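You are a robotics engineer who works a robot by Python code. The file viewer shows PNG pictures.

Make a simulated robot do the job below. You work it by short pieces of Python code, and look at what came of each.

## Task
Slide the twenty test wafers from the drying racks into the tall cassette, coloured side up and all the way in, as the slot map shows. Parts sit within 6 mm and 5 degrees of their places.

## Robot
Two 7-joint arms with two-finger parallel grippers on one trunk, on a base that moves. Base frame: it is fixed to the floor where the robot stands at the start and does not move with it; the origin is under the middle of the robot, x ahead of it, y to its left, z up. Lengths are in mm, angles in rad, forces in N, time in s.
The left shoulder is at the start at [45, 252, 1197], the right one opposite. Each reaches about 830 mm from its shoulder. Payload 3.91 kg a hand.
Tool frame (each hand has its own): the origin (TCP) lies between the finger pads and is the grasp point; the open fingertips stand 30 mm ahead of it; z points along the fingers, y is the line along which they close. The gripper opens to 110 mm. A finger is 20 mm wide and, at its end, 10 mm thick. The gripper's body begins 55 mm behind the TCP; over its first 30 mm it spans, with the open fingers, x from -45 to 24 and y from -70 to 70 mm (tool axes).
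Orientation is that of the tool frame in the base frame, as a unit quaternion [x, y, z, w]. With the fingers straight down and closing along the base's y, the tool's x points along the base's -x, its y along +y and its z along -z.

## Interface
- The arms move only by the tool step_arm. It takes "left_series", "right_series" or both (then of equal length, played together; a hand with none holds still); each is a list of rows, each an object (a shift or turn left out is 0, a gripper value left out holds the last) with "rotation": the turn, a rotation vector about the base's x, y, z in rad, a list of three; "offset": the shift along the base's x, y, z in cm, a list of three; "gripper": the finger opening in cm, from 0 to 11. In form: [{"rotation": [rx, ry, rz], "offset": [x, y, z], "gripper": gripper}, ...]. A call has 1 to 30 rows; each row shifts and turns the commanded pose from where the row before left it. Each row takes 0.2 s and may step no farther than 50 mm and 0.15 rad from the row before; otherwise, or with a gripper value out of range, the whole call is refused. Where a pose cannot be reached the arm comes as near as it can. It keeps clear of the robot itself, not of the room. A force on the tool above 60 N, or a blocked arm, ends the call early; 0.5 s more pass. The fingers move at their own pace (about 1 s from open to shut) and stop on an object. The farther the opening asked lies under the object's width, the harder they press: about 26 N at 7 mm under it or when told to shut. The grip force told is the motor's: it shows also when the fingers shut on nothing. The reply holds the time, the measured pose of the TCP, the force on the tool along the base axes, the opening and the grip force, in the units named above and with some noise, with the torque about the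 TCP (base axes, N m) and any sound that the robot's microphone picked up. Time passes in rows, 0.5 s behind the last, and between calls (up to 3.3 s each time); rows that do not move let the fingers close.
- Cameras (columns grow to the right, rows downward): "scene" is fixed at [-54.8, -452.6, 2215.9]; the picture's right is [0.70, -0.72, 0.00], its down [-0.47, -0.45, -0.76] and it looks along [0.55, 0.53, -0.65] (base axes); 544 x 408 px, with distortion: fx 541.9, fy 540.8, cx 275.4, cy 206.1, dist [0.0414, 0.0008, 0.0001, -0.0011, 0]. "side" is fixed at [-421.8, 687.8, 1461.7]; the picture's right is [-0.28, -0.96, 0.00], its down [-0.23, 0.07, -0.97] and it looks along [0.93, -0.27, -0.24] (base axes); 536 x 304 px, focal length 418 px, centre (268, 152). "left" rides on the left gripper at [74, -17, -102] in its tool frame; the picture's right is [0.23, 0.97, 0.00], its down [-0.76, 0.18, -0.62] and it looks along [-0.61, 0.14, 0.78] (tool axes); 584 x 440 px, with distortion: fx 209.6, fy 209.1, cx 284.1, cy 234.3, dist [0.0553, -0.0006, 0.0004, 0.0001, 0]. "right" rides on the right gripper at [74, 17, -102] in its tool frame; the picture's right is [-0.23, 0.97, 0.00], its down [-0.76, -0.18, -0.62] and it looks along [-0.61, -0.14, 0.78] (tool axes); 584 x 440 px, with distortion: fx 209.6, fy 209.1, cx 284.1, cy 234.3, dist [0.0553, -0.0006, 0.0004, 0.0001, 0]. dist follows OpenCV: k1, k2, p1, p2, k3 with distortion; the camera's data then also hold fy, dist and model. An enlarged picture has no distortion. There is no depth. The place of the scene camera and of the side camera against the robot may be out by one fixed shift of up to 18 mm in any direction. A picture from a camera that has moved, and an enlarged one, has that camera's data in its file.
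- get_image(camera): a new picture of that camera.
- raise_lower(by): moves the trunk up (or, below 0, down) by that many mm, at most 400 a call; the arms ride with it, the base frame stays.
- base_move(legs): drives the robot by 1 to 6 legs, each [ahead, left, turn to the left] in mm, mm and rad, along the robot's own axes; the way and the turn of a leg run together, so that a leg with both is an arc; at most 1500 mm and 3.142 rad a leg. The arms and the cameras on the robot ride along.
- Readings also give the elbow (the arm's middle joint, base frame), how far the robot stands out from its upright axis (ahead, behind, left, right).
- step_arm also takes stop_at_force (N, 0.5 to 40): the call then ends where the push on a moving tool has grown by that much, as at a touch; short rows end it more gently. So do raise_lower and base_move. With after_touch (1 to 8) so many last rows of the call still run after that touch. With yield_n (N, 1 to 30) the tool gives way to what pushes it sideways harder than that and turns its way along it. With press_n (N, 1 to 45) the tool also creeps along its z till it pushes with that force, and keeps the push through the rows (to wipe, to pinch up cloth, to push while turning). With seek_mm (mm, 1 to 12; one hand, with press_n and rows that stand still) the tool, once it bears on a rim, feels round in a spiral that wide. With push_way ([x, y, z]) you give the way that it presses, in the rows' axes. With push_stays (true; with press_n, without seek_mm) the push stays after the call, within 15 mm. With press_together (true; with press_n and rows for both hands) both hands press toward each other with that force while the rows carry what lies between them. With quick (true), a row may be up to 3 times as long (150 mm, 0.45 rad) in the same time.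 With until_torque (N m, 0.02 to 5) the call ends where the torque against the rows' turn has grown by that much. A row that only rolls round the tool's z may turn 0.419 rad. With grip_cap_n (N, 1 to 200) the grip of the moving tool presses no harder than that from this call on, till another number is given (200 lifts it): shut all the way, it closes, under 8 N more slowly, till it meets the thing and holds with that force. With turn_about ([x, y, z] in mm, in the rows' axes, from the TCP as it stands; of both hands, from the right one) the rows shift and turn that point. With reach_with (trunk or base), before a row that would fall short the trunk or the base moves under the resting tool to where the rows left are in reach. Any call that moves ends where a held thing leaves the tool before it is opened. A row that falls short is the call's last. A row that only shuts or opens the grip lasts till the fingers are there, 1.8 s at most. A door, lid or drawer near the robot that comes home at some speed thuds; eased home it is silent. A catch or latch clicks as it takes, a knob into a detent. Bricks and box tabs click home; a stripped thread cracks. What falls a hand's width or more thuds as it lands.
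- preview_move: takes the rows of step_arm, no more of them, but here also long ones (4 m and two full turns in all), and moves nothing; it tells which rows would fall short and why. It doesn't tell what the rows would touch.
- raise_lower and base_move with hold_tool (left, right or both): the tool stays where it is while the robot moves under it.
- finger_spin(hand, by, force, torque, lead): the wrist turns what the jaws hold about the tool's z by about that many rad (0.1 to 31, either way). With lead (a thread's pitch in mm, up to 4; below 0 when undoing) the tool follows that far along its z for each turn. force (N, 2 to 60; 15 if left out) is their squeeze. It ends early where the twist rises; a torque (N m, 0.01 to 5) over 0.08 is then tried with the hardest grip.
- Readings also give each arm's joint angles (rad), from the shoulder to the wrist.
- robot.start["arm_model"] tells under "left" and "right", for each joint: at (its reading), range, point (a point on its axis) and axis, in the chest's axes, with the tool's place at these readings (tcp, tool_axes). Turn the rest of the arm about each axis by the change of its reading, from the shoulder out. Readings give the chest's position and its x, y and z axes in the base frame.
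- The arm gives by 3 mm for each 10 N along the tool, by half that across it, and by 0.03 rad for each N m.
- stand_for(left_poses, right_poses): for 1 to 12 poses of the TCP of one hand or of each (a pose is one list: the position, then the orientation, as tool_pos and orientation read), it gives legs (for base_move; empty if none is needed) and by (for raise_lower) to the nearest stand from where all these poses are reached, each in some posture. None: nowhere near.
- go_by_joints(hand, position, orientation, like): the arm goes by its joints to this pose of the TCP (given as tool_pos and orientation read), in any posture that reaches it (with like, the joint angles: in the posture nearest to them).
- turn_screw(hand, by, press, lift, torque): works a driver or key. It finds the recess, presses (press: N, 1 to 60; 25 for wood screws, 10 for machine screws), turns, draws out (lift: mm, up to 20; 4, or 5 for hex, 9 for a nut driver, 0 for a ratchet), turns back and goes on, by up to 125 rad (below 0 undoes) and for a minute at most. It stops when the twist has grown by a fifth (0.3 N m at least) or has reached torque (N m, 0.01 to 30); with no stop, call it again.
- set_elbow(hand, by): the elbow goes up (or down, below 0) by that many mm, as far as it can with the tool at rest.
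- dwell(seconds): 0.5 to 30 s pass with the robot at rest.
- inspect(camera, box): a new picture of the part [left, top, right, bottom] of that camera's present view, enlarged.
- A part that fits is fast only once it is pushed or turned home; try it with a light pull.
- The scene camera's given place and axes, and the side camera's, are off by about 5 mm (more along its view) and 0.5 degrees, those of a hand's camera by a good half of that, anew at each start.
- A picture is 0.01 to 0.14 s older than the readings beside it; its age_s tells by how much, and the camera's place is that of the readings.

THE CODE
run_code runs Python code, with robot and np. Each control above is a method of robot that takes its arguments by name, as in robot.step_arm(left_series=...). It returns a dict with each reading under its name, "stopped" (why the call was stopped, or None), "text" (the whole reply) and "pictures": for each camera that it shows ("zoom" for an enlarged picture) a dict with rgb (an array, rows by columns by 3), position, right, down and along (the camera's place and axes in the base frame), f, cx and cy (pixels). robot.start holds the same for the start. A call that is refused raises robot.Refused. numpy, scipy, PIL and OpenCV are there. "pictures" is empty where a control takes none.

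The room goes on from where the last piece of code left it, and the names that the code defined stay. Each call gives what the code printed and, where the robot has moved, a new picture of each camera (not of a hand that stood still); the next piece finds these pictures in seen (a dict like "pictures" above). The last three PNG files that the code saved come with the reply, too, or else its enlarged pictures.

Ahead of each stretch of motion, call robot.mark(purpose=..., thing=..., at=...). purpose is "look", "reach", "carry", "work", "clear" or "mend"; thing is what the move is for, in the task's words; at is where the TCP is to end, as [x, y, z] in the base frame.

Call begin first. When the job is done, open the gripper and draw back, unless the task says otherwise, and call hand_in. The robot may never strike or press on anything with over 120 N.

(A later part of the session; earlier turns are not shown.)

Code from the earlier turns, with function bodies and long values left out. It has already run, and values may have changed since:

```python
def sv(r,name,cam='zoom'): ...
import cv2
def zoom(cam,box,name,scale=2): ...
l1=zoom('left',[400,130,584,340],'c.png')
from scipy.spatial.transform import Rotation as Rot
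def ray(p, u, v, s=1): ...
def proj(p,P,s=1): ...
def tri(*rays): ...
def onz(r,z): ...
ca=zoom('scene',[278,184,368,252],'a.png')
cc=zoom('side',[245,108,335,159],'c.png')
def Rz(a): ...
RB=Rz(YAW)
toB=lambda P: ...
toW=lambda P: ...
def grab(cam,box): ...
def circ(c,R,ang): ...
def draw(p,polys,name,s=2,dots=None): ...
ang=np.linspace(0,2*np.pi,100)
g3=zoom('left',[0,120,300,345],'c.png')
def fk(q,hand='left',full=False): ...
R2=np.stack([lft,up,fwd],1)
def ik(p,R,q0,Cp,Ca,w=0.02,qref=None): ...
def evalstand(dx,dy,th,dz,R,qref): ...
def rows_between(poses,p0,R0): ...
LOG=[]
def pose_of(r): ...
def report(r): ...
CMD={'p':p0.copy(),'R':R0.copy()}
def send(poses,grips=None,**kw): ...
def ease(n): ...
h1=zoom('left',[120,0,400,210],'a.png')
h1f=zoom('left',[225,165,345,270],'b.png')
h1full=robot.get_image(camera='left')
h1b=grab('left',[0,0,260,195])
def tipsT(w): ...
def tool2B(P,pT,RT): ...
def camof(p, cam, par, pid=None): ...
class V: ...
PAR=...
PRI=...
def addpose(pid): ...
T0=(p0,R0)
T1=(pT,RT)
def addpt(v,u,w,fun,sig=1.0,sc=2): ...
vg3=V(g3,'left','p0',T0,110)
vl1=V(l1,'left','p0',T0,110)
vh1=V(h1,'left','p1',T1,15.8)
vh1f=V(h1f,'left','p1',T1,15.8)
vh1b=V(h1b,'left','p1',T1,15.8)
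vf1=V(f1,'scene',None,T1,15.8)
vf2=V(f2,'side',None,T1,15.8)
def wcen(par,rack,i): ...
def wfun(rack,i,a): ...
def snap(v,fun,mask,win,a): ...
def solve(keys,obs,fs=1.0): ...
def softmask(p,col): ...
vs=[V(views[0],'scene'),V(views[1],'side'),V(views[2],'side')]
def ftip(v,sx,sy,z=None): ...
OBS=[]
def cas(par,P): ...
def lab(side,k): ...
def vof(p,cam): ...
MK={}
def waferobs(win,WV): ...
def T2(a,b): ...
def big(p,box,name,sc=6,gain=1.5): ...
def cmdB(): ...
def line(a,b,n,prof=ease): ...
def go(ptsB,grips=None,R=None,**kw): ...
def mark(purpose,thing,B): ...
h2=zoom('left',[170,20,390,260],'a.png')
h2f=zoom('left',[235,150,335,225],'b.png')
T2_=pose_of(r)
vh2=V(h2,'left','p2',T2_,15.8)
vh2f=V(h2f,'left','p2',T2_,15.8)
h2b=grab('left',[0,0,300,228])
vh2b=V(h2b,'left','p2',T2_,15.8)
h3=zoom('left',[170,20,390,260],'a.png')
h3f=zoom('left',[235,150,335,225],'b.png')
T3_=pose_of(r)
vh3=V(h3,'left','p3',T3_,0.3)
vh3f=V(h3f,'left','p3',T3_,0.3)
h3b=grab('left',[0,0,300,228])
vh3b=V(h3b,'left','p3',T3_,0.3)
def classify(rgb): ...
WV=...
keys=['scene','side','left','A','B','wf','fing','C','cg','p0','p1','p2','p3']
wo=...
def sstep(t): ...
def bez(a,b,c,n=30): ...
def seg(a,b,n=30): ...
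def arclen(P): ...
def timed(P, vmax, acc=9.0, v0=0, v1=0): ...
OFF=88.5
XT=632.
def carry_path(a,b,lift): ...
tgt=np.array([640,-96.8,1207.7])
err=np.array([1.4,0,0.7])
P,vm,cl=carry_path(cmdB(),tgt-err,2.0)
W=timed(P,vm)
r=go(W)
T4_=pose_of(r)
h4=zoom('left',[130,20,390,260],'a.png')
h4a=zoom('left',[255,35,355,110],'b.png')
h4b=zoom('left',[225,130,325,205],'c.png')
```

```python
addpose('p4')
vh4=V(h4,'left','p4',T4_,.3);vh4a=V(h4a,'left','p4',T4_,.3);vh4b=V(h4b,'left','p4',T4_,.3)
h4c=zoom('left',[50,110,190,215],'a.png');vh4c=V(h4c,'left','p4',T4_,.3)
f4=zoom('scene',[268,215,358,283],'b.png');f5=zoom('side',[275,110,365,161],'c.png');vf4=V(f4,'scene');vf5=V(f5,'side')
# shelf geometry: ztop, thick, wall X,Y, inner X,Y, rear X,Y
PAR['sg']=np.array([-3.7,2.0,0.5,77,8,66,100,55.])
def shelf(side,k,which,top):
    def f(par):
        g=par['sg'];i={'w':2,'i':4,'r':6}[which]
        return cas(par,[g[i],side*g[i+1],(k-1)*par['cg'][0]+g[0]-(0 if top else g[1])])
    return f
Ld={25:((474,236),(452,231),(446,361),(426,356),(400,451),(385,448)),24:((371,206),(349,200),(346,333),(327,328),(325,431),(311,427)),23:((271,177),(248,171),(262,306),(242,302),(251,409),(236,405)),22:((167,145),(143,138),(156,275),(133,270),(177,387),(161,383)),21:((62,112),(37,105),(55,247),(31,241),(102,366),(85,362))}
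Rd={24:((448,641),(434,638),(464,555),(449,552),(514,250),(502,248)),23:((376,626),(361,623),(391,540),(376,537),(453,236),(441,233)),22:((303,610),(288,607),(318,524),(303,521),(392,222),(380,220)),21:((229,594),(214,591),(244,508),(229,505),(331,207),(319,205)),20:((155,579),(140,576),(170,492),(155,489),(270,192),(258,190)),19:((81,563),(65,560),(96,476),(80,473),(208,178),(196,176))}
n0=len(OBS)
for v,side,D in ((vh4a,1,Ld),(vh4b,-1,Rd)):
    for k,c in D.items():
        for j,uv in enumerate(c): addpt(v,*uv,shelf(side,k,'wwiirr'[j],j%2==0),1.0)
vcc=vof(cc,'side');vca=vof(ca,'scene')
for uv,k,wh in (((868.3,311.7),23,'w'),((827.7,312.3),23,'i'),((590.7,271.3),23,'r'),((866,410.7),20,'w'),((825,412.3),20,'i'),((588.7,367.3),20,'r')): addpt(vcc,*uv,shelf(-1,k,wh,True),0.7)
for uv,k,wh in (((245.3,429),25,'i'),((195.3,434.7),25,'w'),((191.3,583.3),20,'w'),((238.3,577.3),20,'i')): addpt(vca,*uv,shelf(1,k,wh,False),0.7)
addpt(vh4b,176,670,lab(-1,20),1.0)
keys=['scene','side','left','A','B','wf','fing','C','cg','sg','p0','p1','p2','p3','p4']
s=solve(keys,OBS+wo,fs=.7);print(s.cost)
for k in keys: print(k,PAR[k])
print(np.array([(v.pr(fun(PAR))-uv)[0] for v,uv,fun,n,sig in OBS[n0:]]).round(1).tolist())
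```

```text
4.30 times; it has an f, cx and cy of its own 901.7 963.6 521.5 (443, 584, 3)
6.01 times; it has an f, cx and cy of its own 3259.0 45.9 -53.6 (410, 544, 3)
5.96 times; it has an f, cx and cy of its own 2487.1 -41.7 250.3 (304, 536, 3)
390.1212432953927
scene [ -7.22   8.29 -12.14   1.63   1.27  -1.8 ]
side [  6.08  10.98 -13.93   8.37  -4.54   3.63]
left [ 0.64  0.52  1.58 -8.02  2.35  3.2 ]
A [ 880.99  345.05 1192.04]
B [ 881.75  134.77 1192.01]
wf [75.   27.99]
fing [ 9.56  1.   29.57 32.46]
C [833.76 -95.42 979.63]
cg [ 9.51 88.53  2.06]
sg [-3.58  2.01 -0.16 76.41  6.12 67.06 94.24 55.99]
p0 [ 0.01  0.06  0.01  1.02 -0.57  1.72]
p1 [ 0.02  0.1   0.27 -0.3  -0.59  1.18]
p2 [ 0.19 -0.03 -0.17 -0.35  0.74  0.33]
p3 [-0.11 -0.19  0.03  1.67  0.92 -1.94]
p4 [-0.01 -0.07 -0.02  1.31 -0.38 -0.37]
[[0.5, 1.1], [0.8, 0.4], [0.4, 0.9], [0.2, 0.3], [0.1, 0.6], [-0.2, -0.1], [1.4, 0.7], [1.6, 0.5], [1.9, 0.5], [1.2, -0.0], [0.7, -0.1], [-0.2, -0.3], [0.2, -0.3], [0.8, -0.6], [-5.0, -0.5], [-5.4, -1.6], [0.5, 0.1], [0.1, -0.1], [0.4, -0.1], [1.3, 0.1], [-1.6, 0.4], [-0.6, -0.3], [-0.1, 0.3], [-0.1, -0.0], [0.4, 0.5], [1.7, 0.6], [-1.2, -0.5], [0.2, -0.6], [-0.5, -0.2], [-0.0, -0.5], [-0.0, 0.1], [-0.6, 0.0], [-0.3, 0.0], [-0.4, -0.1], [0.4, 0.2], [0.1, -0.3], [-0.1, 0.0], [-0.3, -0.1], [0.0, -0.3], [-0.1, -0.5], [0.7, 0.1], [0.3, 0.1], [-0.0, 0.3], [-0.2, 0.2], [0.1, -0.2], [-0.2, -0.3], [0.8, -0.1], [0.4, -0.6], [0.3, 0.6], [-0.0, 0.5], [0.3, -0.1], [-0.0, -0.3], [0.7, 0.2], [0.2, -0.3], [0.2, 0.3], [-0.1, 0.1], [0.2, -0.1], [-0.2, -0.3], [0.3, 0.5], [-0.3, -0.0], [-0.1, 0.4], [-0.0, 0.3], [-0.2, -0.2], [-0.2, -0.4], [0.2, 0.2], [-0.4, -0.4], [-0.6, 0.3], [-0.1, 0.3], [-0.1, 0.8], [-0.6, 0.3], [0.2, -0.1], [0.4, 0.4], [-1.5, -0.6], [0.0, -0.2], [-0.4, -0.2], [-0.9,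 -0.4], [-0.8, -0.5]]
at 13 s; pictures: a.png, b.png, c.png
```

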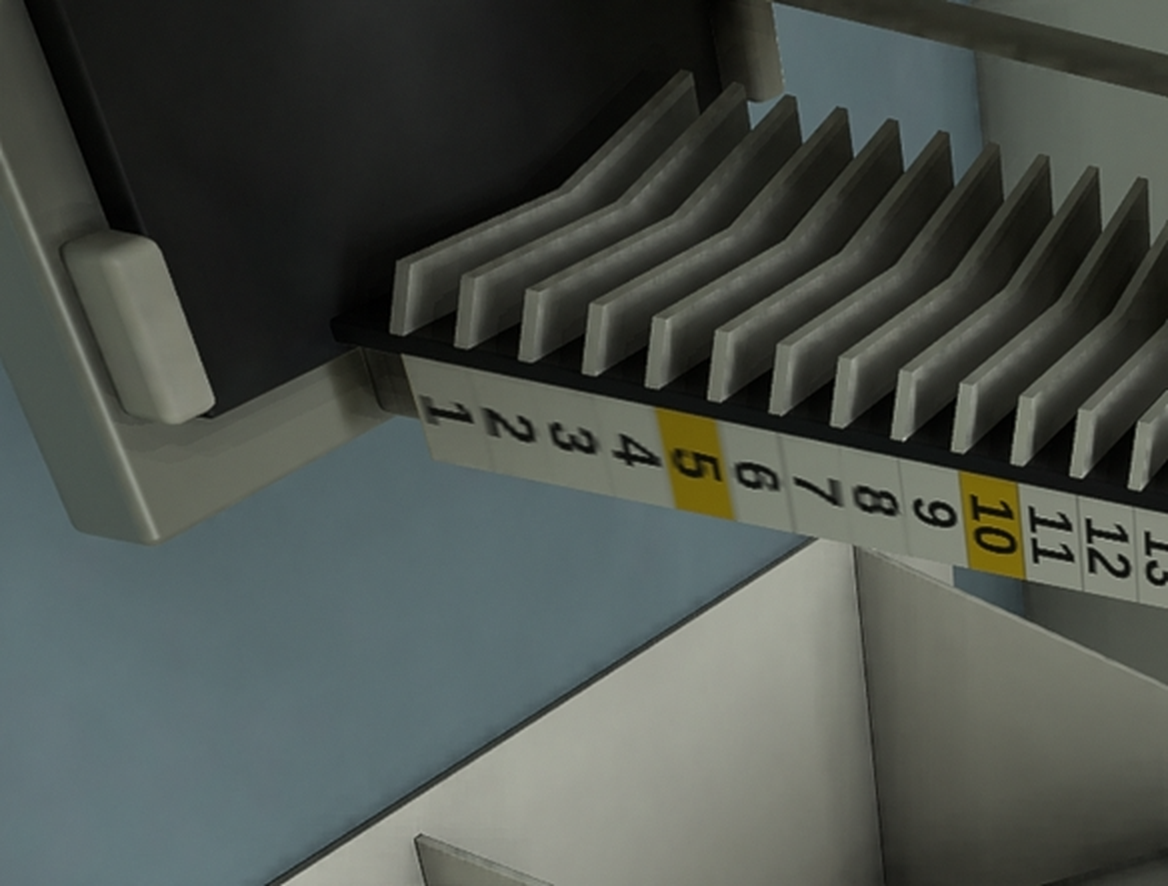

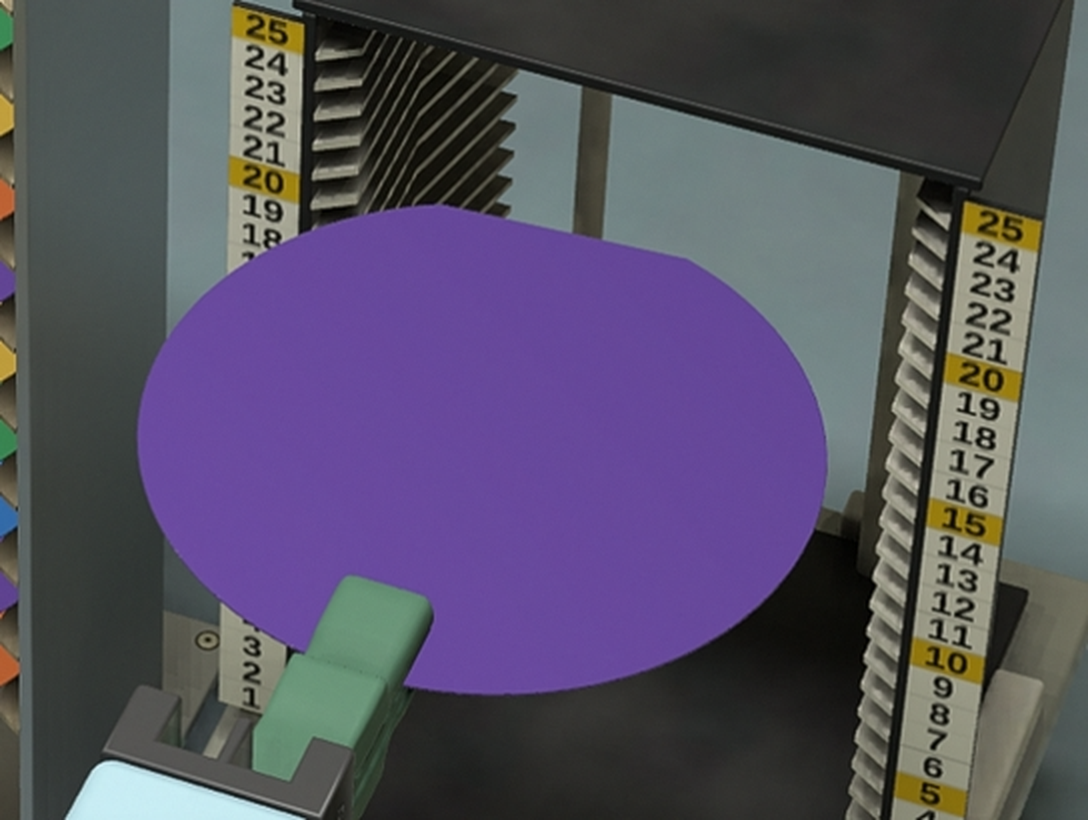

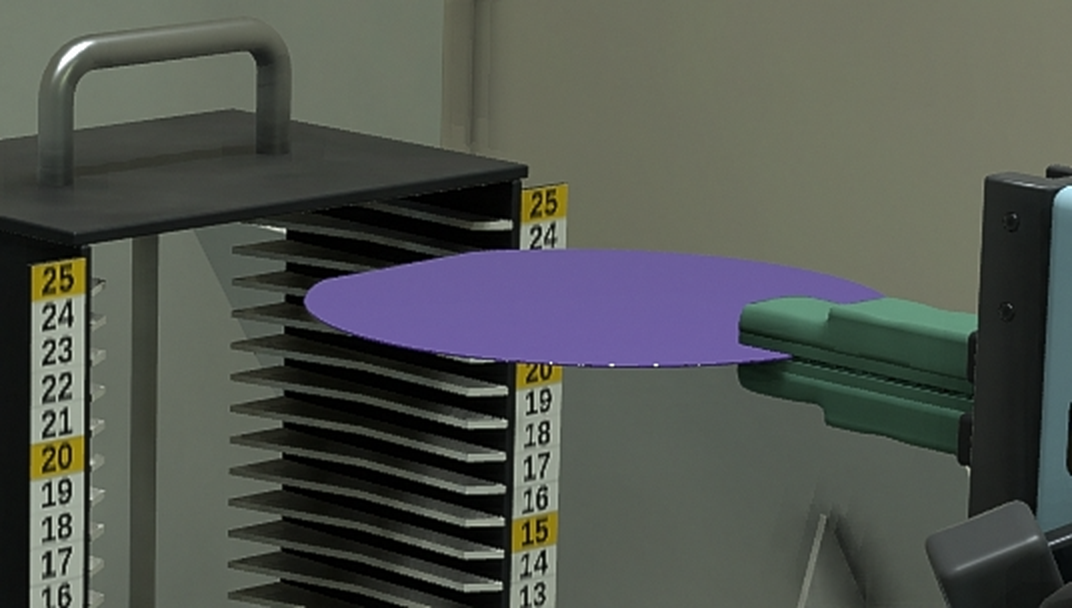

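```python
del OBS[n0+14:n0+16]
for uv,k,wh,top in (((404,334),1,'w',1),((390,331),1,'w',0),((411,263),1,'i',1),((397,260),1,'i',0),((693,74),1,'r',1),((660,389),5,'w',1),((646,386),5,'w',0),((666,320),5,'i',1),((898,121),5,'r',1),((965,453),10,'w',1),((951,450),10,'w',0),((972,386),10,'i',1),((1147,180),10,'r',1)):
    addpt(vh4c,*uv,shelf(-1,k,wh,bool(top)),1.0)
addpt(vf5,544,203,lab(-1,25),.7);addpt(vf4,1001,226,lab(-1,25),.7);addpt(vf4,267,31,lab(1,25),.7);addpt(vf5,58,280,lab(1,25),.7)
def heldfun(key,a,dz=0.):
    def f(par):
        h=par[key]; P=circ([0,0,dz],75,a); P[:,2]+=P[:,0]*h[3]/1000+P[:,1]*h[4]/1000
        return P+h[:3]
    return f
PAR['H']=np.array([726.7,-99.3,1207.3,0,0])
aa=np.radians(np.arange(28,333,4.))
def heldobs(vv,key,col,win):
    out=[]
    for v in vv:
        s=snap(v,lambda a:heldfun(key,a),softmask(v.p,col),win,aa)
        s=[x for x in s if abs(np.degrees(x[0])-180)>22]
        if len(s)>4: out.append((v,np.array([x[1] for x in s]),heldfun(key,np.array([x[0] for x in s])),np.array([x[2] for x in s]),1.0))
    return out
s=solve(keys,OBS+wo,fs=.7)
for win in (8,4,2):
    ho=heldobs([vf4,vf5],'H','purple',win); s=solve(['H'],ho,fs=win/3); print(PAR['H'],s.cost,[len(o[1]) for o in ho])
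for k in ('C','cg','sg','A','B'): print(k,PAR[k])
print('TCP',toB(T4_[0]))
af=np.linspace(0,2*np.pi,400)
pl=[heldfun('H',af)(PAR),heldfun('H',af,-.7)(PAR)]
vh4a.draw(pl,'a.png');vh4b.draw(pl,'b.png');vf4.draw(pl[:1],'c.png')
# rods: vertical planes through rod edges in several views
def plan_line(v,u,w): o,d=v.ray(u,w); return o[:2],d[:2]/np.linalg.norm(d[:2])
def isect(ls):
    A=sum(np.eye(2)-np.outer(d,d) for o,d in ls);b=sum((np.eye(2)-np.outer(d,d))@o for o,d in ls);P=np.linalg.solve(A,b);return P,[round(float(np.cross(P-o,d)),1) for o,d in ls]
print('rodL',isect([plan_line(vh4a,200,516),plan_line(vf4,592,160)]),'rodR',isect([plan_line(vh4b,330,68),plan_line(vf5,145,400)]))
print('rod dia',np.linalg.norm(vh4a.ray(200,483)[1]-vh4a.ray(184,545)[1])*np.linalg.norm(vh4a.ray(1,1)[0][:2]-[950,-50]))
```

```text
[ 726.99  -97.62 1206.29    3.07    1.34] 12.889750581288407 [66, 55]
[ 727.05  -97.63 1206.26    3.54    0.97] 10.767398573923126 [66, 56]
[ 727.08  -97.61 1206.26    3.55    0.91] 8.21192533028416 [66, 56]
C [833.42 -95.23 979.55]
cg [ 9.51 88.5   1.85]
sg [-3.66  2.01 -0.03 76.35  6.07 66.98 94.56 56.01]
A [ 880.86  345.09 1192.03]
B [ 881.53  134.87 1191.98]
TCP [ 638.2   -98.12 1207.  ]
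rodL (array([952.21, -52.75]), [-0.0, 0.0]) rodR (array([ 951.41, -137.52]), [-0.0, 0.0])
rod dia 7.169668433965019
at 13 s; pictures: a.png, b.png, c.png
```

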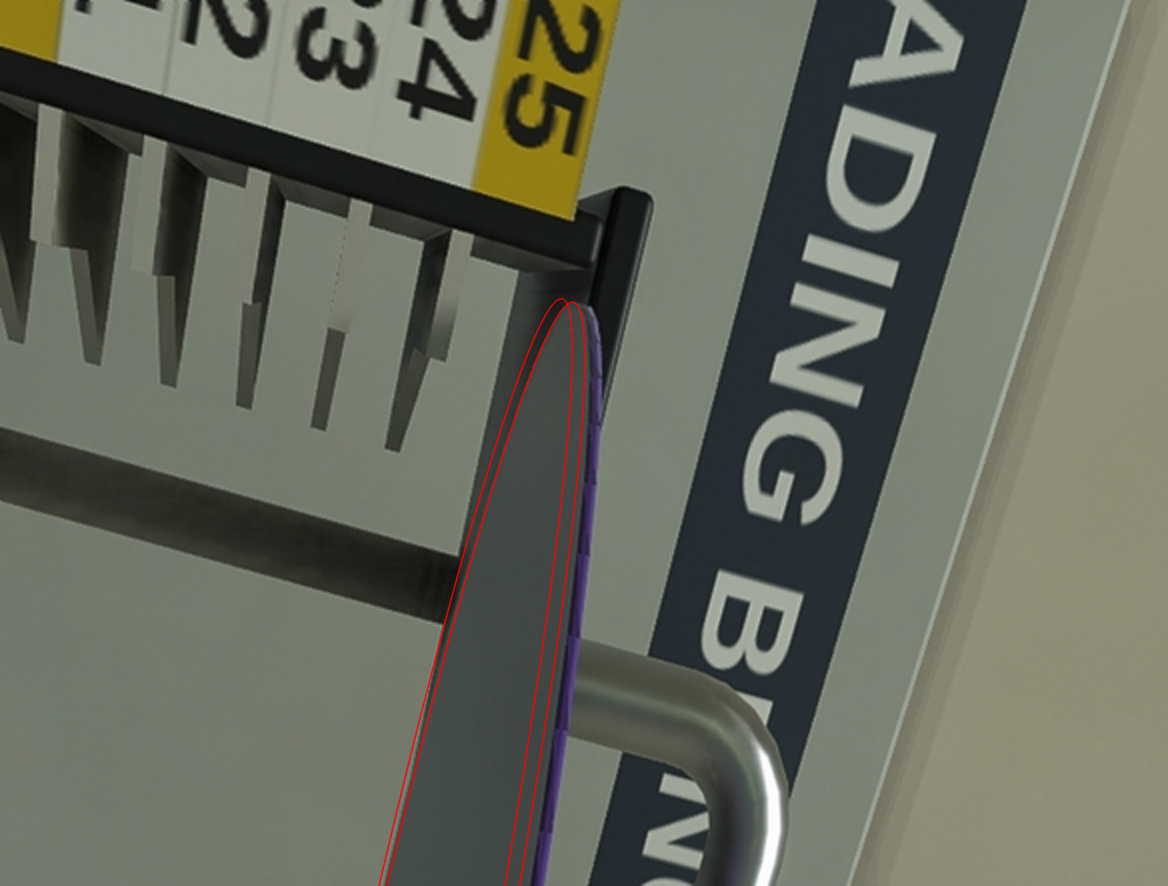

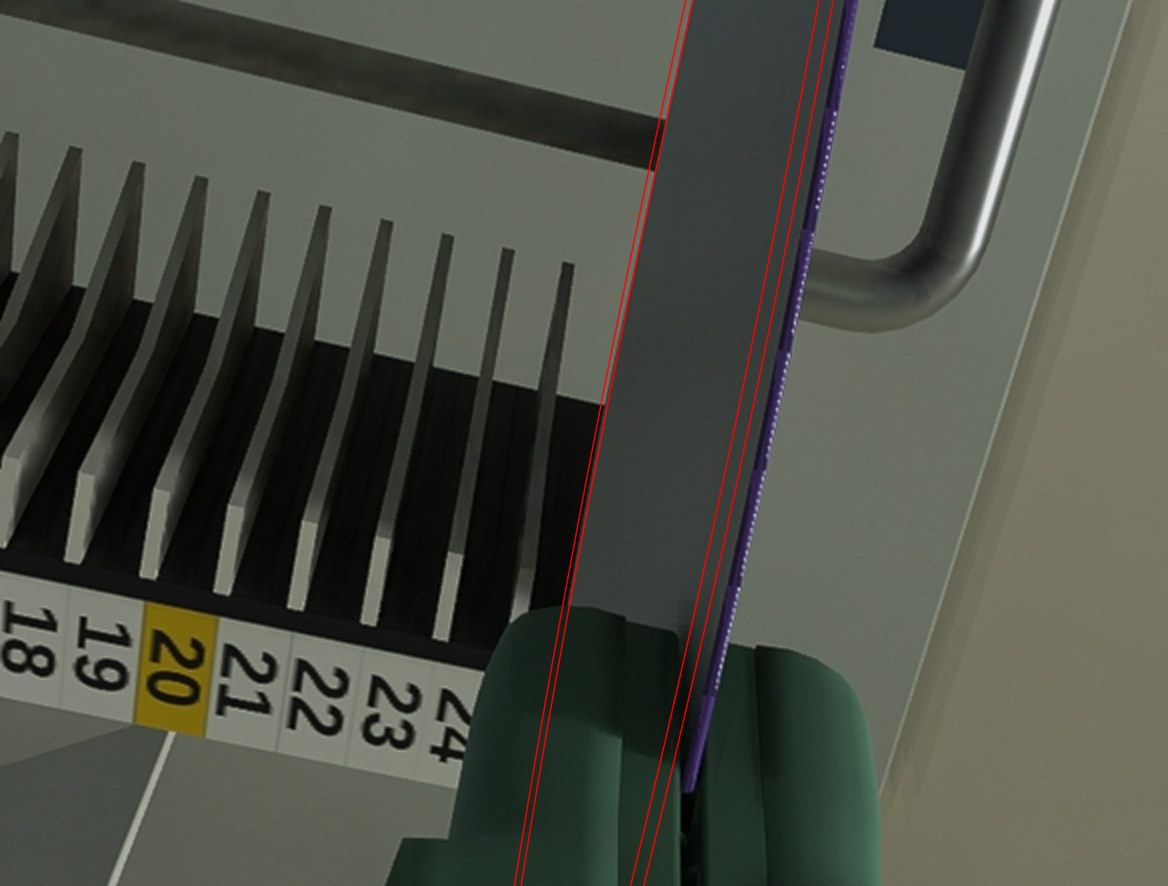

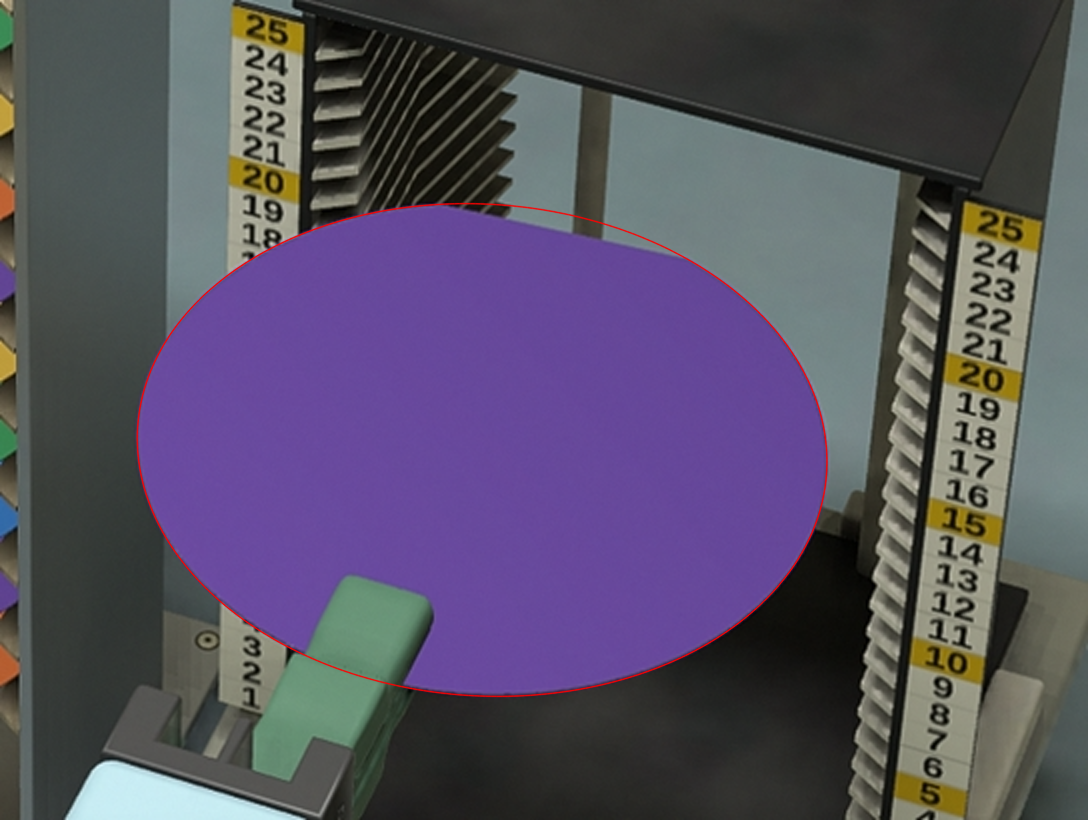

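```python
def meas(r): return toB(r['left_tool_pos'])
def slotz(k): return PAR['C'][2]+(k-1)*PAR['cg'][0]+0.1
YC=PAR['C'][1]+0.05
a=cmdB(); m=meas(r)
d=np.array([705,YC-0.5,slotz(25)])-m
P=np.array([a+[d[0]*t,d[1]*sstep(t*2),d[2]*sstep(t*2)] for t in np.linspace(0,1,30)])
r=go(timed(P,16,6)); report(r); print('err',meas(r)-cmdB())
```

```text
t 14.4 stop None B [ 705.61  -94.93 1208.3 ] rot mrad [-0.79  1.17 -1.37] F [-0.11  0.26 -0.3 ] M [-0.01  0.01 -0.02] w 0.3 gf 24.3
   q [ 1.41  0.23 -0.78  1.59 -0.47 -1.38 -0.59] elbow [ 432.  159. 1050.] chest [27.4, -0.7, 1204.1]
err [ 0.21 -0.58  0.43]
at 14 s; pictures: scene, left, side
```

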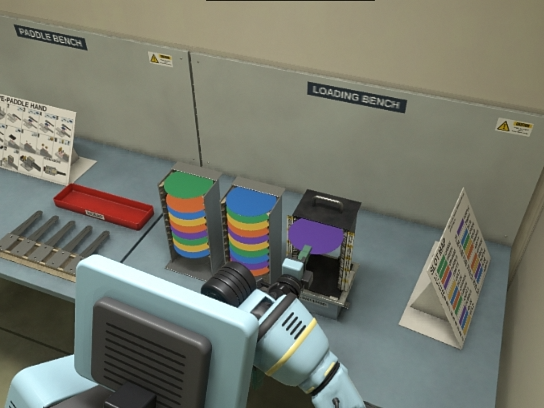

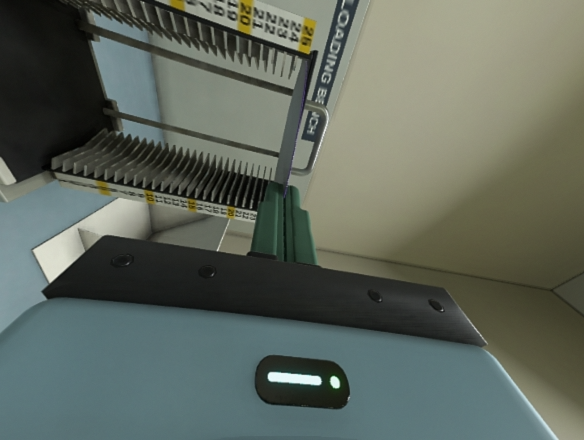

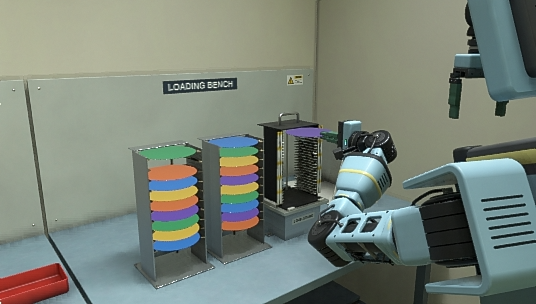

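```python
T5_=pose_of(r);addpose('p5')
h5a=grab('left',[255,25,355,100]);h5b=grab('left',[215,145,315,220]);f6=grab('scene',[275,200,365,268])
vh5a=V(h5a,'left','p5',T5_,.3);vh5b=V(h5b,'left','p5',T5_,.3);vf6=V(f6,'scene')
PAR['H']=np.r_[meas(r)+[88.9,.5,.3],0,0]
sh=[np.concatenate([shelf(sd,k,w,True)(PAR) for w in 'wir']) for sd in (1,-1) for k in range(20,26)]
pl=[heldfun('H',af)(PAR)]
vh5a.draw(pl+sh,'a.png');vh5b.draw(pl+sh,'b.png');vf6.draw(pl,'c.png')
ho=heldobs([vf6],'H','purple',4)
PRI['H']=(PAR['H'].copy(),np.array([5,5,.05,.1,.1])); solve(['H'],ho); print(PAR['H'],PAR['H'][:3]-meas(r))
```

```text
[ 794.34  -96.03 1208.6     0.     -0.  ] [88.73 -1.1   0.3 ]
at 14 s; pictures: a.png, b.png, c.png
```

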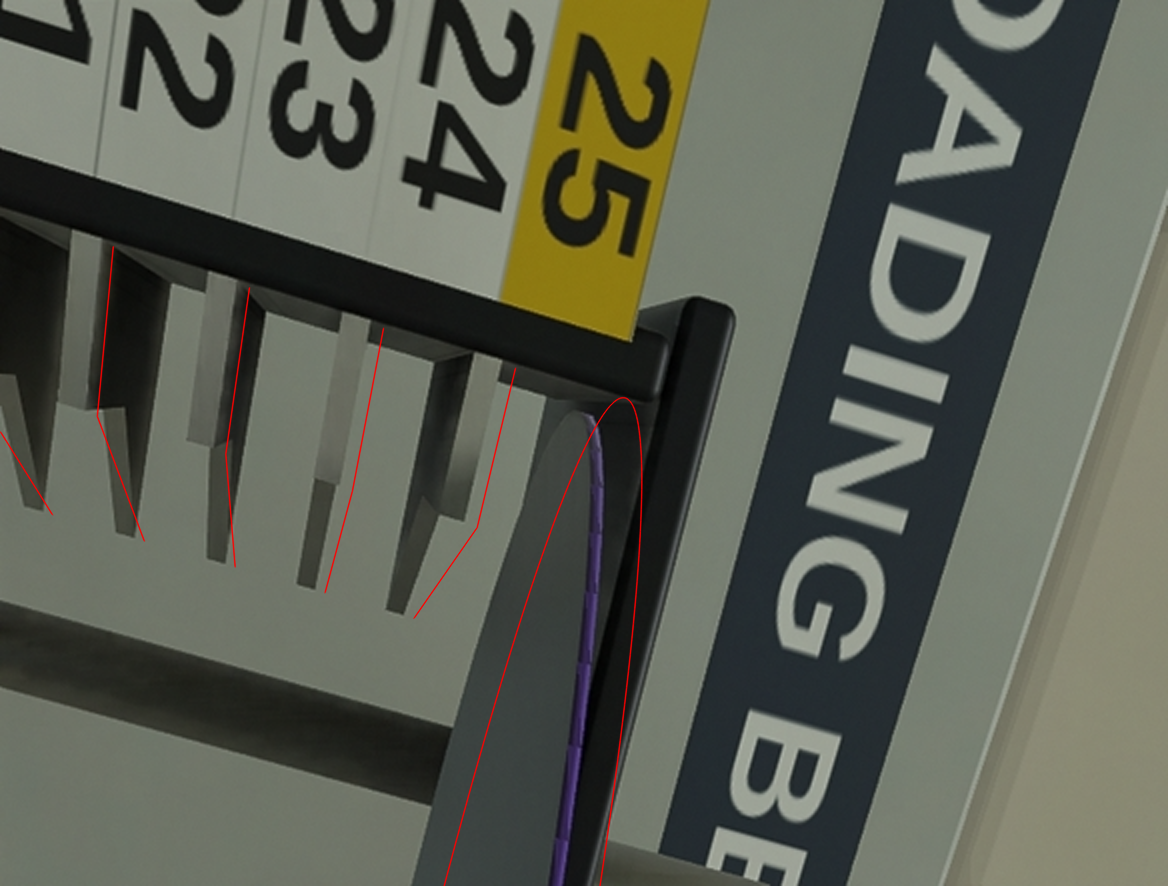

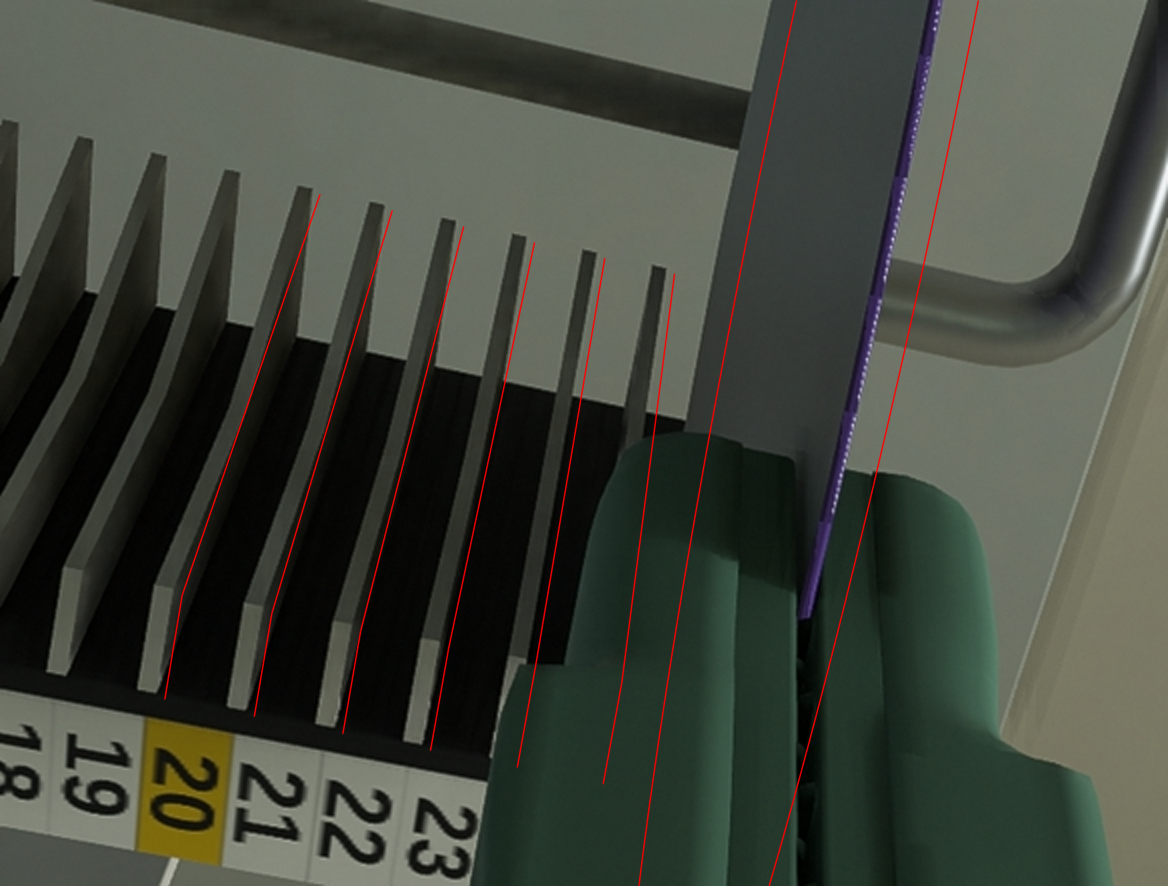

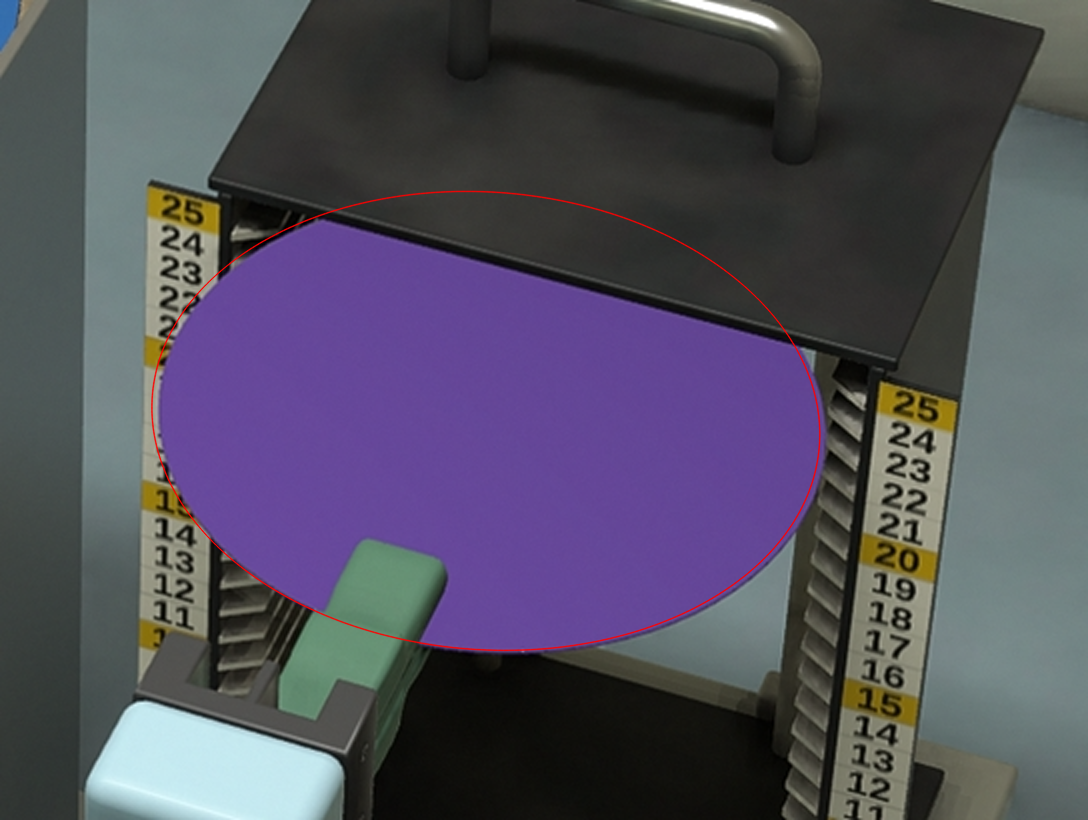

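```python
def campose(p):
    A=np.stack([p['right'],p['down'],p['along']],1).astype(float);U,_,Vt=np.linalg.svd(A);return np.array(p['position'],float),U@Vt
sets={'p0':([robot.start['pictures']['left'],g3,l1],T0),'p1':([h1,h1f,h1b,h1full['pictures']['left']],T1),'p2':([h2,h2f,h2b],T2_),'p3':([h3,h3f,h3b],T3_),'p4':([h4,h4a,h4b,h4c],T4_),'p5':([h5a,h5b],T5_)}
for k,(ps,(pt,Rt)) in sets.items():
    for p in ps:
        o,A=campose(p); print(k,toB(o),'cam in tool',Rt.T@(o-pt),Rot.from_matrix(Rt.T@A).as_rotvec()*1000,p['age_s'])
for i in range(4):
    g=robot.get_image(camera='left'); o,A=campose(g['pictures']['left']); print(toB(o),g['taken'],g['text'])
for c,R,rr in LOG: print(toB(c),toB(rr['left_tool_pos'])-toB(c),rr['left_joint angles'])
```

```text
p0 [ 320.69  188.92 1483.6 ] cam in tool [  71.43  -16.66 -103.  ] [-566.35 -452.15 1289.43] 0.03
p0 [ 320.69  188.92 1483.6 ] cam in tool [  71.43  -16.66 -103.  ] [-566.35 -452.15 1289.43] 0.03
p0 [ 320.69  188.92 1483.6 ] cam in tool [  71.43  -16.66 -103.  ] [-566.35 -452.15 1289.43] 0.03
p1 [ 614.62  414.06 1146.8 ] cam in tool [  73.89  -15.96 -102.2 ] [-568.28 -451.4  1289.13] 0.02
p1 [ 614.62  414.06 1146.8 ] cam in tool [  73.89  -15.96 -102.2 ] [-568.28 -451.4  1289.13] 0.02
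p1 [ 614.62  414.06 1146.8 ] cam in tool [  73.89  -15.96 -102.2 ] [-568.28 -451.4  1289.13] 0.02
p1 [ 614.62  414.06 1146.8 ] cam in tool [  73.89  -15.96 -102.2 ] [-568.28 -451.4  1289.13] 0.02
p2 [ 690.53  418.05 1150.5 ] cam in tool [  73.63  -15.96 -103.16] [-567.93 -450.92 1288.37] 0.021
p2 [ 690.53  418.05 1150.5 ] cam in tool [  73.63  -15.96 -103.16] [-567.93 -450.92 1288.37] 0.021
p2 [ 690.53  418.05 1150.5 ] cam in tool [  73.63  -15.96 -103.16] [-567.93 -450.92 1288.37] 0.021
p3 [ 690.52  419.89 1148.6 ] cam in tool [  73.57  -16.36 -102.22] [-568.73 -450.28 1286.07] 0.041
p3 [ 690.52  419.89 1148.6 ] cam in tool [  73.57  -16.36 -102.22] [-568.73 -450.28 1286.07] 0.041
p3 [ 690.52  419.89 1148.6 ] cam in tool [  73.57  -16.36 -102.22] [-568.73 -450.28 1286.07] 0.041
p4 [ 535.69  -23.74 1191.4 ] cam in tool [  74.36  -15.83 -102.49] [-567.58 -449.68 1285.87] 0.027
p4 [ 535.69  -23.74 1191.4 ] cam in tool [  74.36  -15.83 -102.49] [-567.58 -449.68 1285.87] 0.027
p4 [ 535.69  -23.74 1191.4 ] cam in tool [  74.36  -15.83 -102.49] [-567.58 -449.68 1285.87] 0.027
p4 [ 535.69  -23.74 1191.4 ] cam in tool [  74.36  -15.83 -102.49] [-567.58 -449.68 1285.87] 0.027
p5 [ 605.16  -21.58 1191.4 ] cam in tool [  73.22  -16.96 -100.53] [-565.71 -452.03 1288.  ] 0.019
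p5 [ 605.16  -21.58 1191.4 ] cam in tool [  73.22  -16.96 -100.53] [-565.71 -452.03 1288.  ] 0.019
[ 605.16  -21.58 1191.4 ]  taken
[ 605.16  -21.58 1191.4 ]  taken
[ 605.16  -21.58 1191.4 ]  taken
[ 605.16  -21.58 1191.4 ]  taken
[ 715.  341. 1163.] [ 1.74 -0.96 -0.3 ] [0.272, 1.243, 0.227, 1.941, 0.047, -0.705, -0.394]
[ 791.56  345.26 1164.9 ] [ 2.05 -0.96  1.5 ] [0.817, 1.176, -0.225, 1.62, 0.106, -0.581, -0.529]
[ 791.56  345.26 1164.1 ] [1.09 0.94 0.8 ] [0.808, 1.178, -0.22, 1.62, 0.103, -0.578, -0.525]
[ 638.6  -96.8 1207. ] [-0.4  -1.32  0.  ] [1.351, 0.225, -0.826, 1.81, -0.515, -1.576, -0.637]
[ 705.4   -94.35 1207.87] [ 0.21 -0.58  0.43] [1.405, 0.232, -0.778, 1.587, -0.468, -1.381, -0.593]
at 14 s; pictures: none, as the robot has not moved
```

```python
HEp=np.array([73.7,-16.5,-102.2]);HER=Rot.from_rotvec(np.array([-567.7,-450.9,1287.8])/1000).as_matrix()
TOOL={}
def regpose(pid,pic,T):
    o,A=campose(pic); Rc=A@HER.T; pc=o-Rc@HEp
    if T is not None:
        pm=(pc+T[0])/2; Rm=Rot.from_matrix([Rc,T[1]]).mean().as_matrix(); sg=.5
    else: pm,Rm,sg=pc,Rc,.7
    TOOL[pid]=(toB(pm),RB.T@Rm); PAR[pid]=np.zeros(6); PRI[pid]=(np.zeros(6),np.array([sg]*3+[1.5]*3))
def toolof(pid,par):
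    p,R=TOOL[pid];d=par[pid]; return p+d[:3],Rot.from_rotvec(d[3:]/1000).as_matrix()@R
def camof(p,cam,par,pid=None):
    c=par[cam]
    if cam=='left':
        pt,Rt=toolof(pid,par); o=pt+Rt@HEp; A=Rt@HER
    else:
        if '_A' not in p: o,A=campose(p); p['_A']=(toB(o),RB.T@A)
        o,A=p['_A']
    return o+A@c[:3],A@Rot.from_rotvec(c[3:]/1000).as_matrix()
for k,(ps,T) in sets.items(): regpose(k,ps[0],T)
def ftip(v,sx,sy,pid):
    def f(par):
        g=par['fing']; pt,Rt=toolof(pid,par)
        return np.array([[sx*g[0],sy*(v.w/2+g[1]),g[2] if v.w>80 else g[3]]])@Rt.T+pt
    return f
spec=[(vg3,1,-1,'p0'),(vg3,-1,-1,'p0'),(vl1,1,1,'p0'),(vl1,-1,1,'p0'),(vh1f,1,1,'p1'),(vh1f,1,-1,'p1'),(vh1f,-1,1,'p1'),(vf1,-1,-1,'p1'),(vf1,-1,1,'p1'),(vf2,1,-1,'p1'),(vf2,1,1,'p1'),(vf2,-1,-1,'p1')]
for i,sp in enumerate(spec): o=OBS[i]; OBS[i]=(o[0],o[1],ftip(*sp),None,o[4]*(3 if sp[3]=='p0' else 1))
for i,sp in zip(range(n0-3,n0),[(vh2f,1,-1,'p2'),(vh2f,1,1,'p2'),(vh3f,1,-1,'p3')]): o=OBS[i]; assert o[0] is sp[0]; OBS[i]=(o[0],o[1],ftip(*sp),None,o[4])
for uv,k,wh,top in (((502,361),25,'w',1),((474,352),25,'w',0),((464,521),25,'i',1),((404,615),25,'r',1),((386,610),25,'r',0),((368,322),24,'w',1),((334,484),24,'i',1),((315,589),24,'r',1),((236,283),23,'w',1),((225,563),23,'r',1),((134,537),22,'r',1),((42,511),21,'r',1)): addpt(vh5a,*uv,shelf(1,k,wh,bool(top)))
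for uv,k,wh,top in (((666,268),25,'r',1),((596,253),24,'r',1),((526,237),23,'r',1),((455,221),22,'r',1),((384,205),21,'r',1),((312,189),20,'r',1),((440,641),23,'i',1),((422,744),23,'w',1),((352,625),22,'i',1),((334,727),22,'w',1),((173,589),20,'i',1),((156,692),20,'w',1),((66,675),19,'w',1)): addpt(vh5b,*uv,shelf(-1,k,wh,bool(top)))
# held wafer fixed in the tool
PAR['HT']=np.array([0,0.35,88.8,0,0]);PRI['HT']=(PAR['HT'].copy(),np.array([3,.15,3,5,5.]))
def heldT(pid,a,key='HT',dz=0.):
    def f(par):
        h=par[key];pt,Rt=toolof(pid,par); x=75*np.sin(a);z=75*np.cos(a)
        return np.stack([x+h[0],h[1]+dz+(z+75)*h[3]/1000+x*h[4]/1000,z+h[2]],1)@Rt.T+pt
    return f
def heldTobs(vp,col,win,key='HT'):
    out=[]
    for v,pid in vp:
        s=snap(v,lambda a:heldT(pid,a,key),softmask(v.p,col),win,aa)
        s=[x for x in s if abs(np.degrees(x[0])-180)>22]
        if len(s)>4: out.append((v,np.array([x[1] for x in s]),heldT(pid,np.array([x[0] for x in s]),key),np.array([x[2] for x in s]),1.0))
    return out
# rim points picked in the hand pictures (outer edge of the coloured rim = top face)
def rimobs(v,pid,uvs,dz=0.,key='HT',near=True):
    a=np.linspace(0,2*np.pi,2000);P=heldT(pid,a,key,dz)(PAR);uv=v.pr(P);out=[];t=np.gradient(uv,axis=0)
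    side=(t[:,1]>0) if near else (t[:,1]<0)
    q=(np.array(uvs)+.5)/2-.5
    idx=[np.argmin(np.linalg.norm(uv-x,axis=1)+1e3*(~side)) for x in q]
    n=np.stack([t[idx,1],-t[idx,0]],1);n/=np.linalg.norm(n,axis=1)[:,None]
    return (v,q,heldT(pid,a[idx],key,dz),n,0.7)
keys=['scene','side','left','A','B','wf','fing','C','cg','sg','HT','p0','p1','p2','p3','p4','p5']
for win in (4,2):
    wo=waferobs(win,WV); ho=heldTobs([(vf4,'p4'),(vf5,'p4'),(vf6,'p5')],'purple',win+2)
    ho+=[rimobs(vh4b,'p4',[(857,10),(813,250),(766,470),(719,690),(697,790)]),rimobs(vh4a,'p4',[(603,380),(596,490),(581,640),(553,835)]),
         rimobs(vh4b,'p4',[(692,5),(603,405),(571,595)],-.7,near=False),rimobs(vh4a,'p4',[(513,410),(443,625),(387,880)],-.7,near=False),
         rimobs(vh5b,'p5',[(941,10),(892,260),(858,415),(813,615)]),rimobs(vh5a,'p5',[(604,520),(592,665),(566,880)])]
    s=solve(keys,OBS+wo+ho,fs=.7);print(s.cost)
for k in keys: print(k,PAR[k])
for i,(c,R,rr) in enumerate(LOG):
    p,Rt=toolof('p%d'%(i+1),PAR); print('true-cmd',p-toB(c),'rot',Rot.from_matrix(Rt@(RB.T@R2).T).as_rotvec()*1000,'read-true',toB(rr['left_tool_pos'])-p)
```

```text
341.1079307539653
302.9850189825614
scene [ -8.91   7.62 -12.2    0.85   2.61  -0.62]
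side [  6.8    6.25 -13.33   5.02  -4.21   1.71]
left [ 0.99  2.38  1.98 -6.27  2.17  3.51]
A [ 880.44  343.77 1192.61]
B [ 880.71  133.8  1192.68]
wf [75.   28.01]
fing [ 9.58  0.92 30.11 29.57]
C [832.6  -96.11 980.03]
cg [ 9.51 88.45  1.93]
sg [-3.92  2.    0.23 76.32  6.31 66.95 95.   55.99]
HT [-1.25  0.29 87.85 -0.52  0.56]
p0 [ 0.07  0.01 -0.04 -0.37 -0.42  0.71]
p1 [ 0.24  0.19  0.6   0.2  -0.21  0.59]
p2 [-0.06 -0.03 -0.15 -0.62  0.14 -0.02]
p3 [-0.16 -0.69 -0.15  1.04  0.64 -0.55]
p4 [-0.12  0.54 -0.33  0.53 -1.09 -0.15]
p5 [ 0.08 -0.03  0.07  0.05 -0.14  0.46]
true-cmd [ 1.96 -0.71  0.55] rot [ 0.07  0.68 -1.03] read-true [-0.22 -0.25 -0.85]
true-cmd [ 1.51 -1.03  1.61] rot [-1.15  1.15 -1.43] read-true [ 0.54  0.07 -0.11]
true-cmd [0.9  0.18 0.82] rot [-0.69  1.55 -2.13] read-true [ 0.19  0.76 -0.02]
true-cmd [-0.64 -0.4   0.08] rot [-0.17  0.9  -0.03] read-true [ 0.24 -0.92 -0.08]
true-cmd [ 1.15 -0.84  0.15] rot [-0.39  2.   -0.73] read-true [-0.95  0.26  0.29]
at 14 s; pictures: none, as the robot has not moved
```

```python
rl=isect([plan_line(vh4a,200,516),plan_line(vf4,592,160),plan_line(vh5a,200,700)]);rr_=isect([plan_line(vh4b,330,68),plan_line(vf5,145,400),plan_line(vh5b,500,65)]);print(rl,rr_)
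XH=(rl[0][0]+rr_[0][0])/2-np.sqrt(78.5**2-((rl[0][1]-rr_[0][1])/2)**2);print('home centre',XH)
YC=-96.05
def slotz(k): return PAR['C'][2]+PAR['sg'][0]+3.75+(k-1)*PAR['cg'][0]
a=cmdB(); b=np.array([XH-1.0-87.85-1.2,a[1]+0.3,a[2]])
W=timed(seg(a,b),5,1.5); print(len(W))
r=go(list(W)+[W[-1]]*2,stop_at_force=4); report(r); print(r['text'][-150:])
T6_=pose_of(r)
h6a=zoom('left',[245,15,355,98],'a.png');f7=zoom('scene',[275,190,365,258],'b.png')
```

```text
(array([951.24, -53.8 ]), [0.3, -0.0, -0.2]) (array([ 950.39, -138.08]), [-0.1, -0.0, 0.1])
home centre 884.58088741219
22
t 19.3 stop None B [ 795.02  -94.61 1208.2 ] rot mrad [ 0.76  3.93 -2.17] F [-0.91  0.15 -1.4 ] M [-0.01  0.07 -0.01] w 0.3 gf 24.9
   q [ 1.52  0.19 -0.75  1.19 -0.45 -1.1  -0.52] elbow [ 444.  138. 1090.] chest [27.2, -0.7, 1204.1]
ds out: [805.0, 280.0, 373.0, 333.0]
chest position: [27.2, -0.7, 1204.1]
chest axes: [[0.9401, 0.0, -0.3408], [0.0, 1.0, 0.0], [0.3408, 0.0, 0.9401]]
5.44 times; it has an f, cx and cy of its own 1141.1 208.2 1151.5 (443, 584, 3)
6.01 times; it has an f, cx and cy of its own 3259.0 3.7 96.8 (410, 544, 3)
at 19 s; pictures: scene, left, side, a.png, b.png
```

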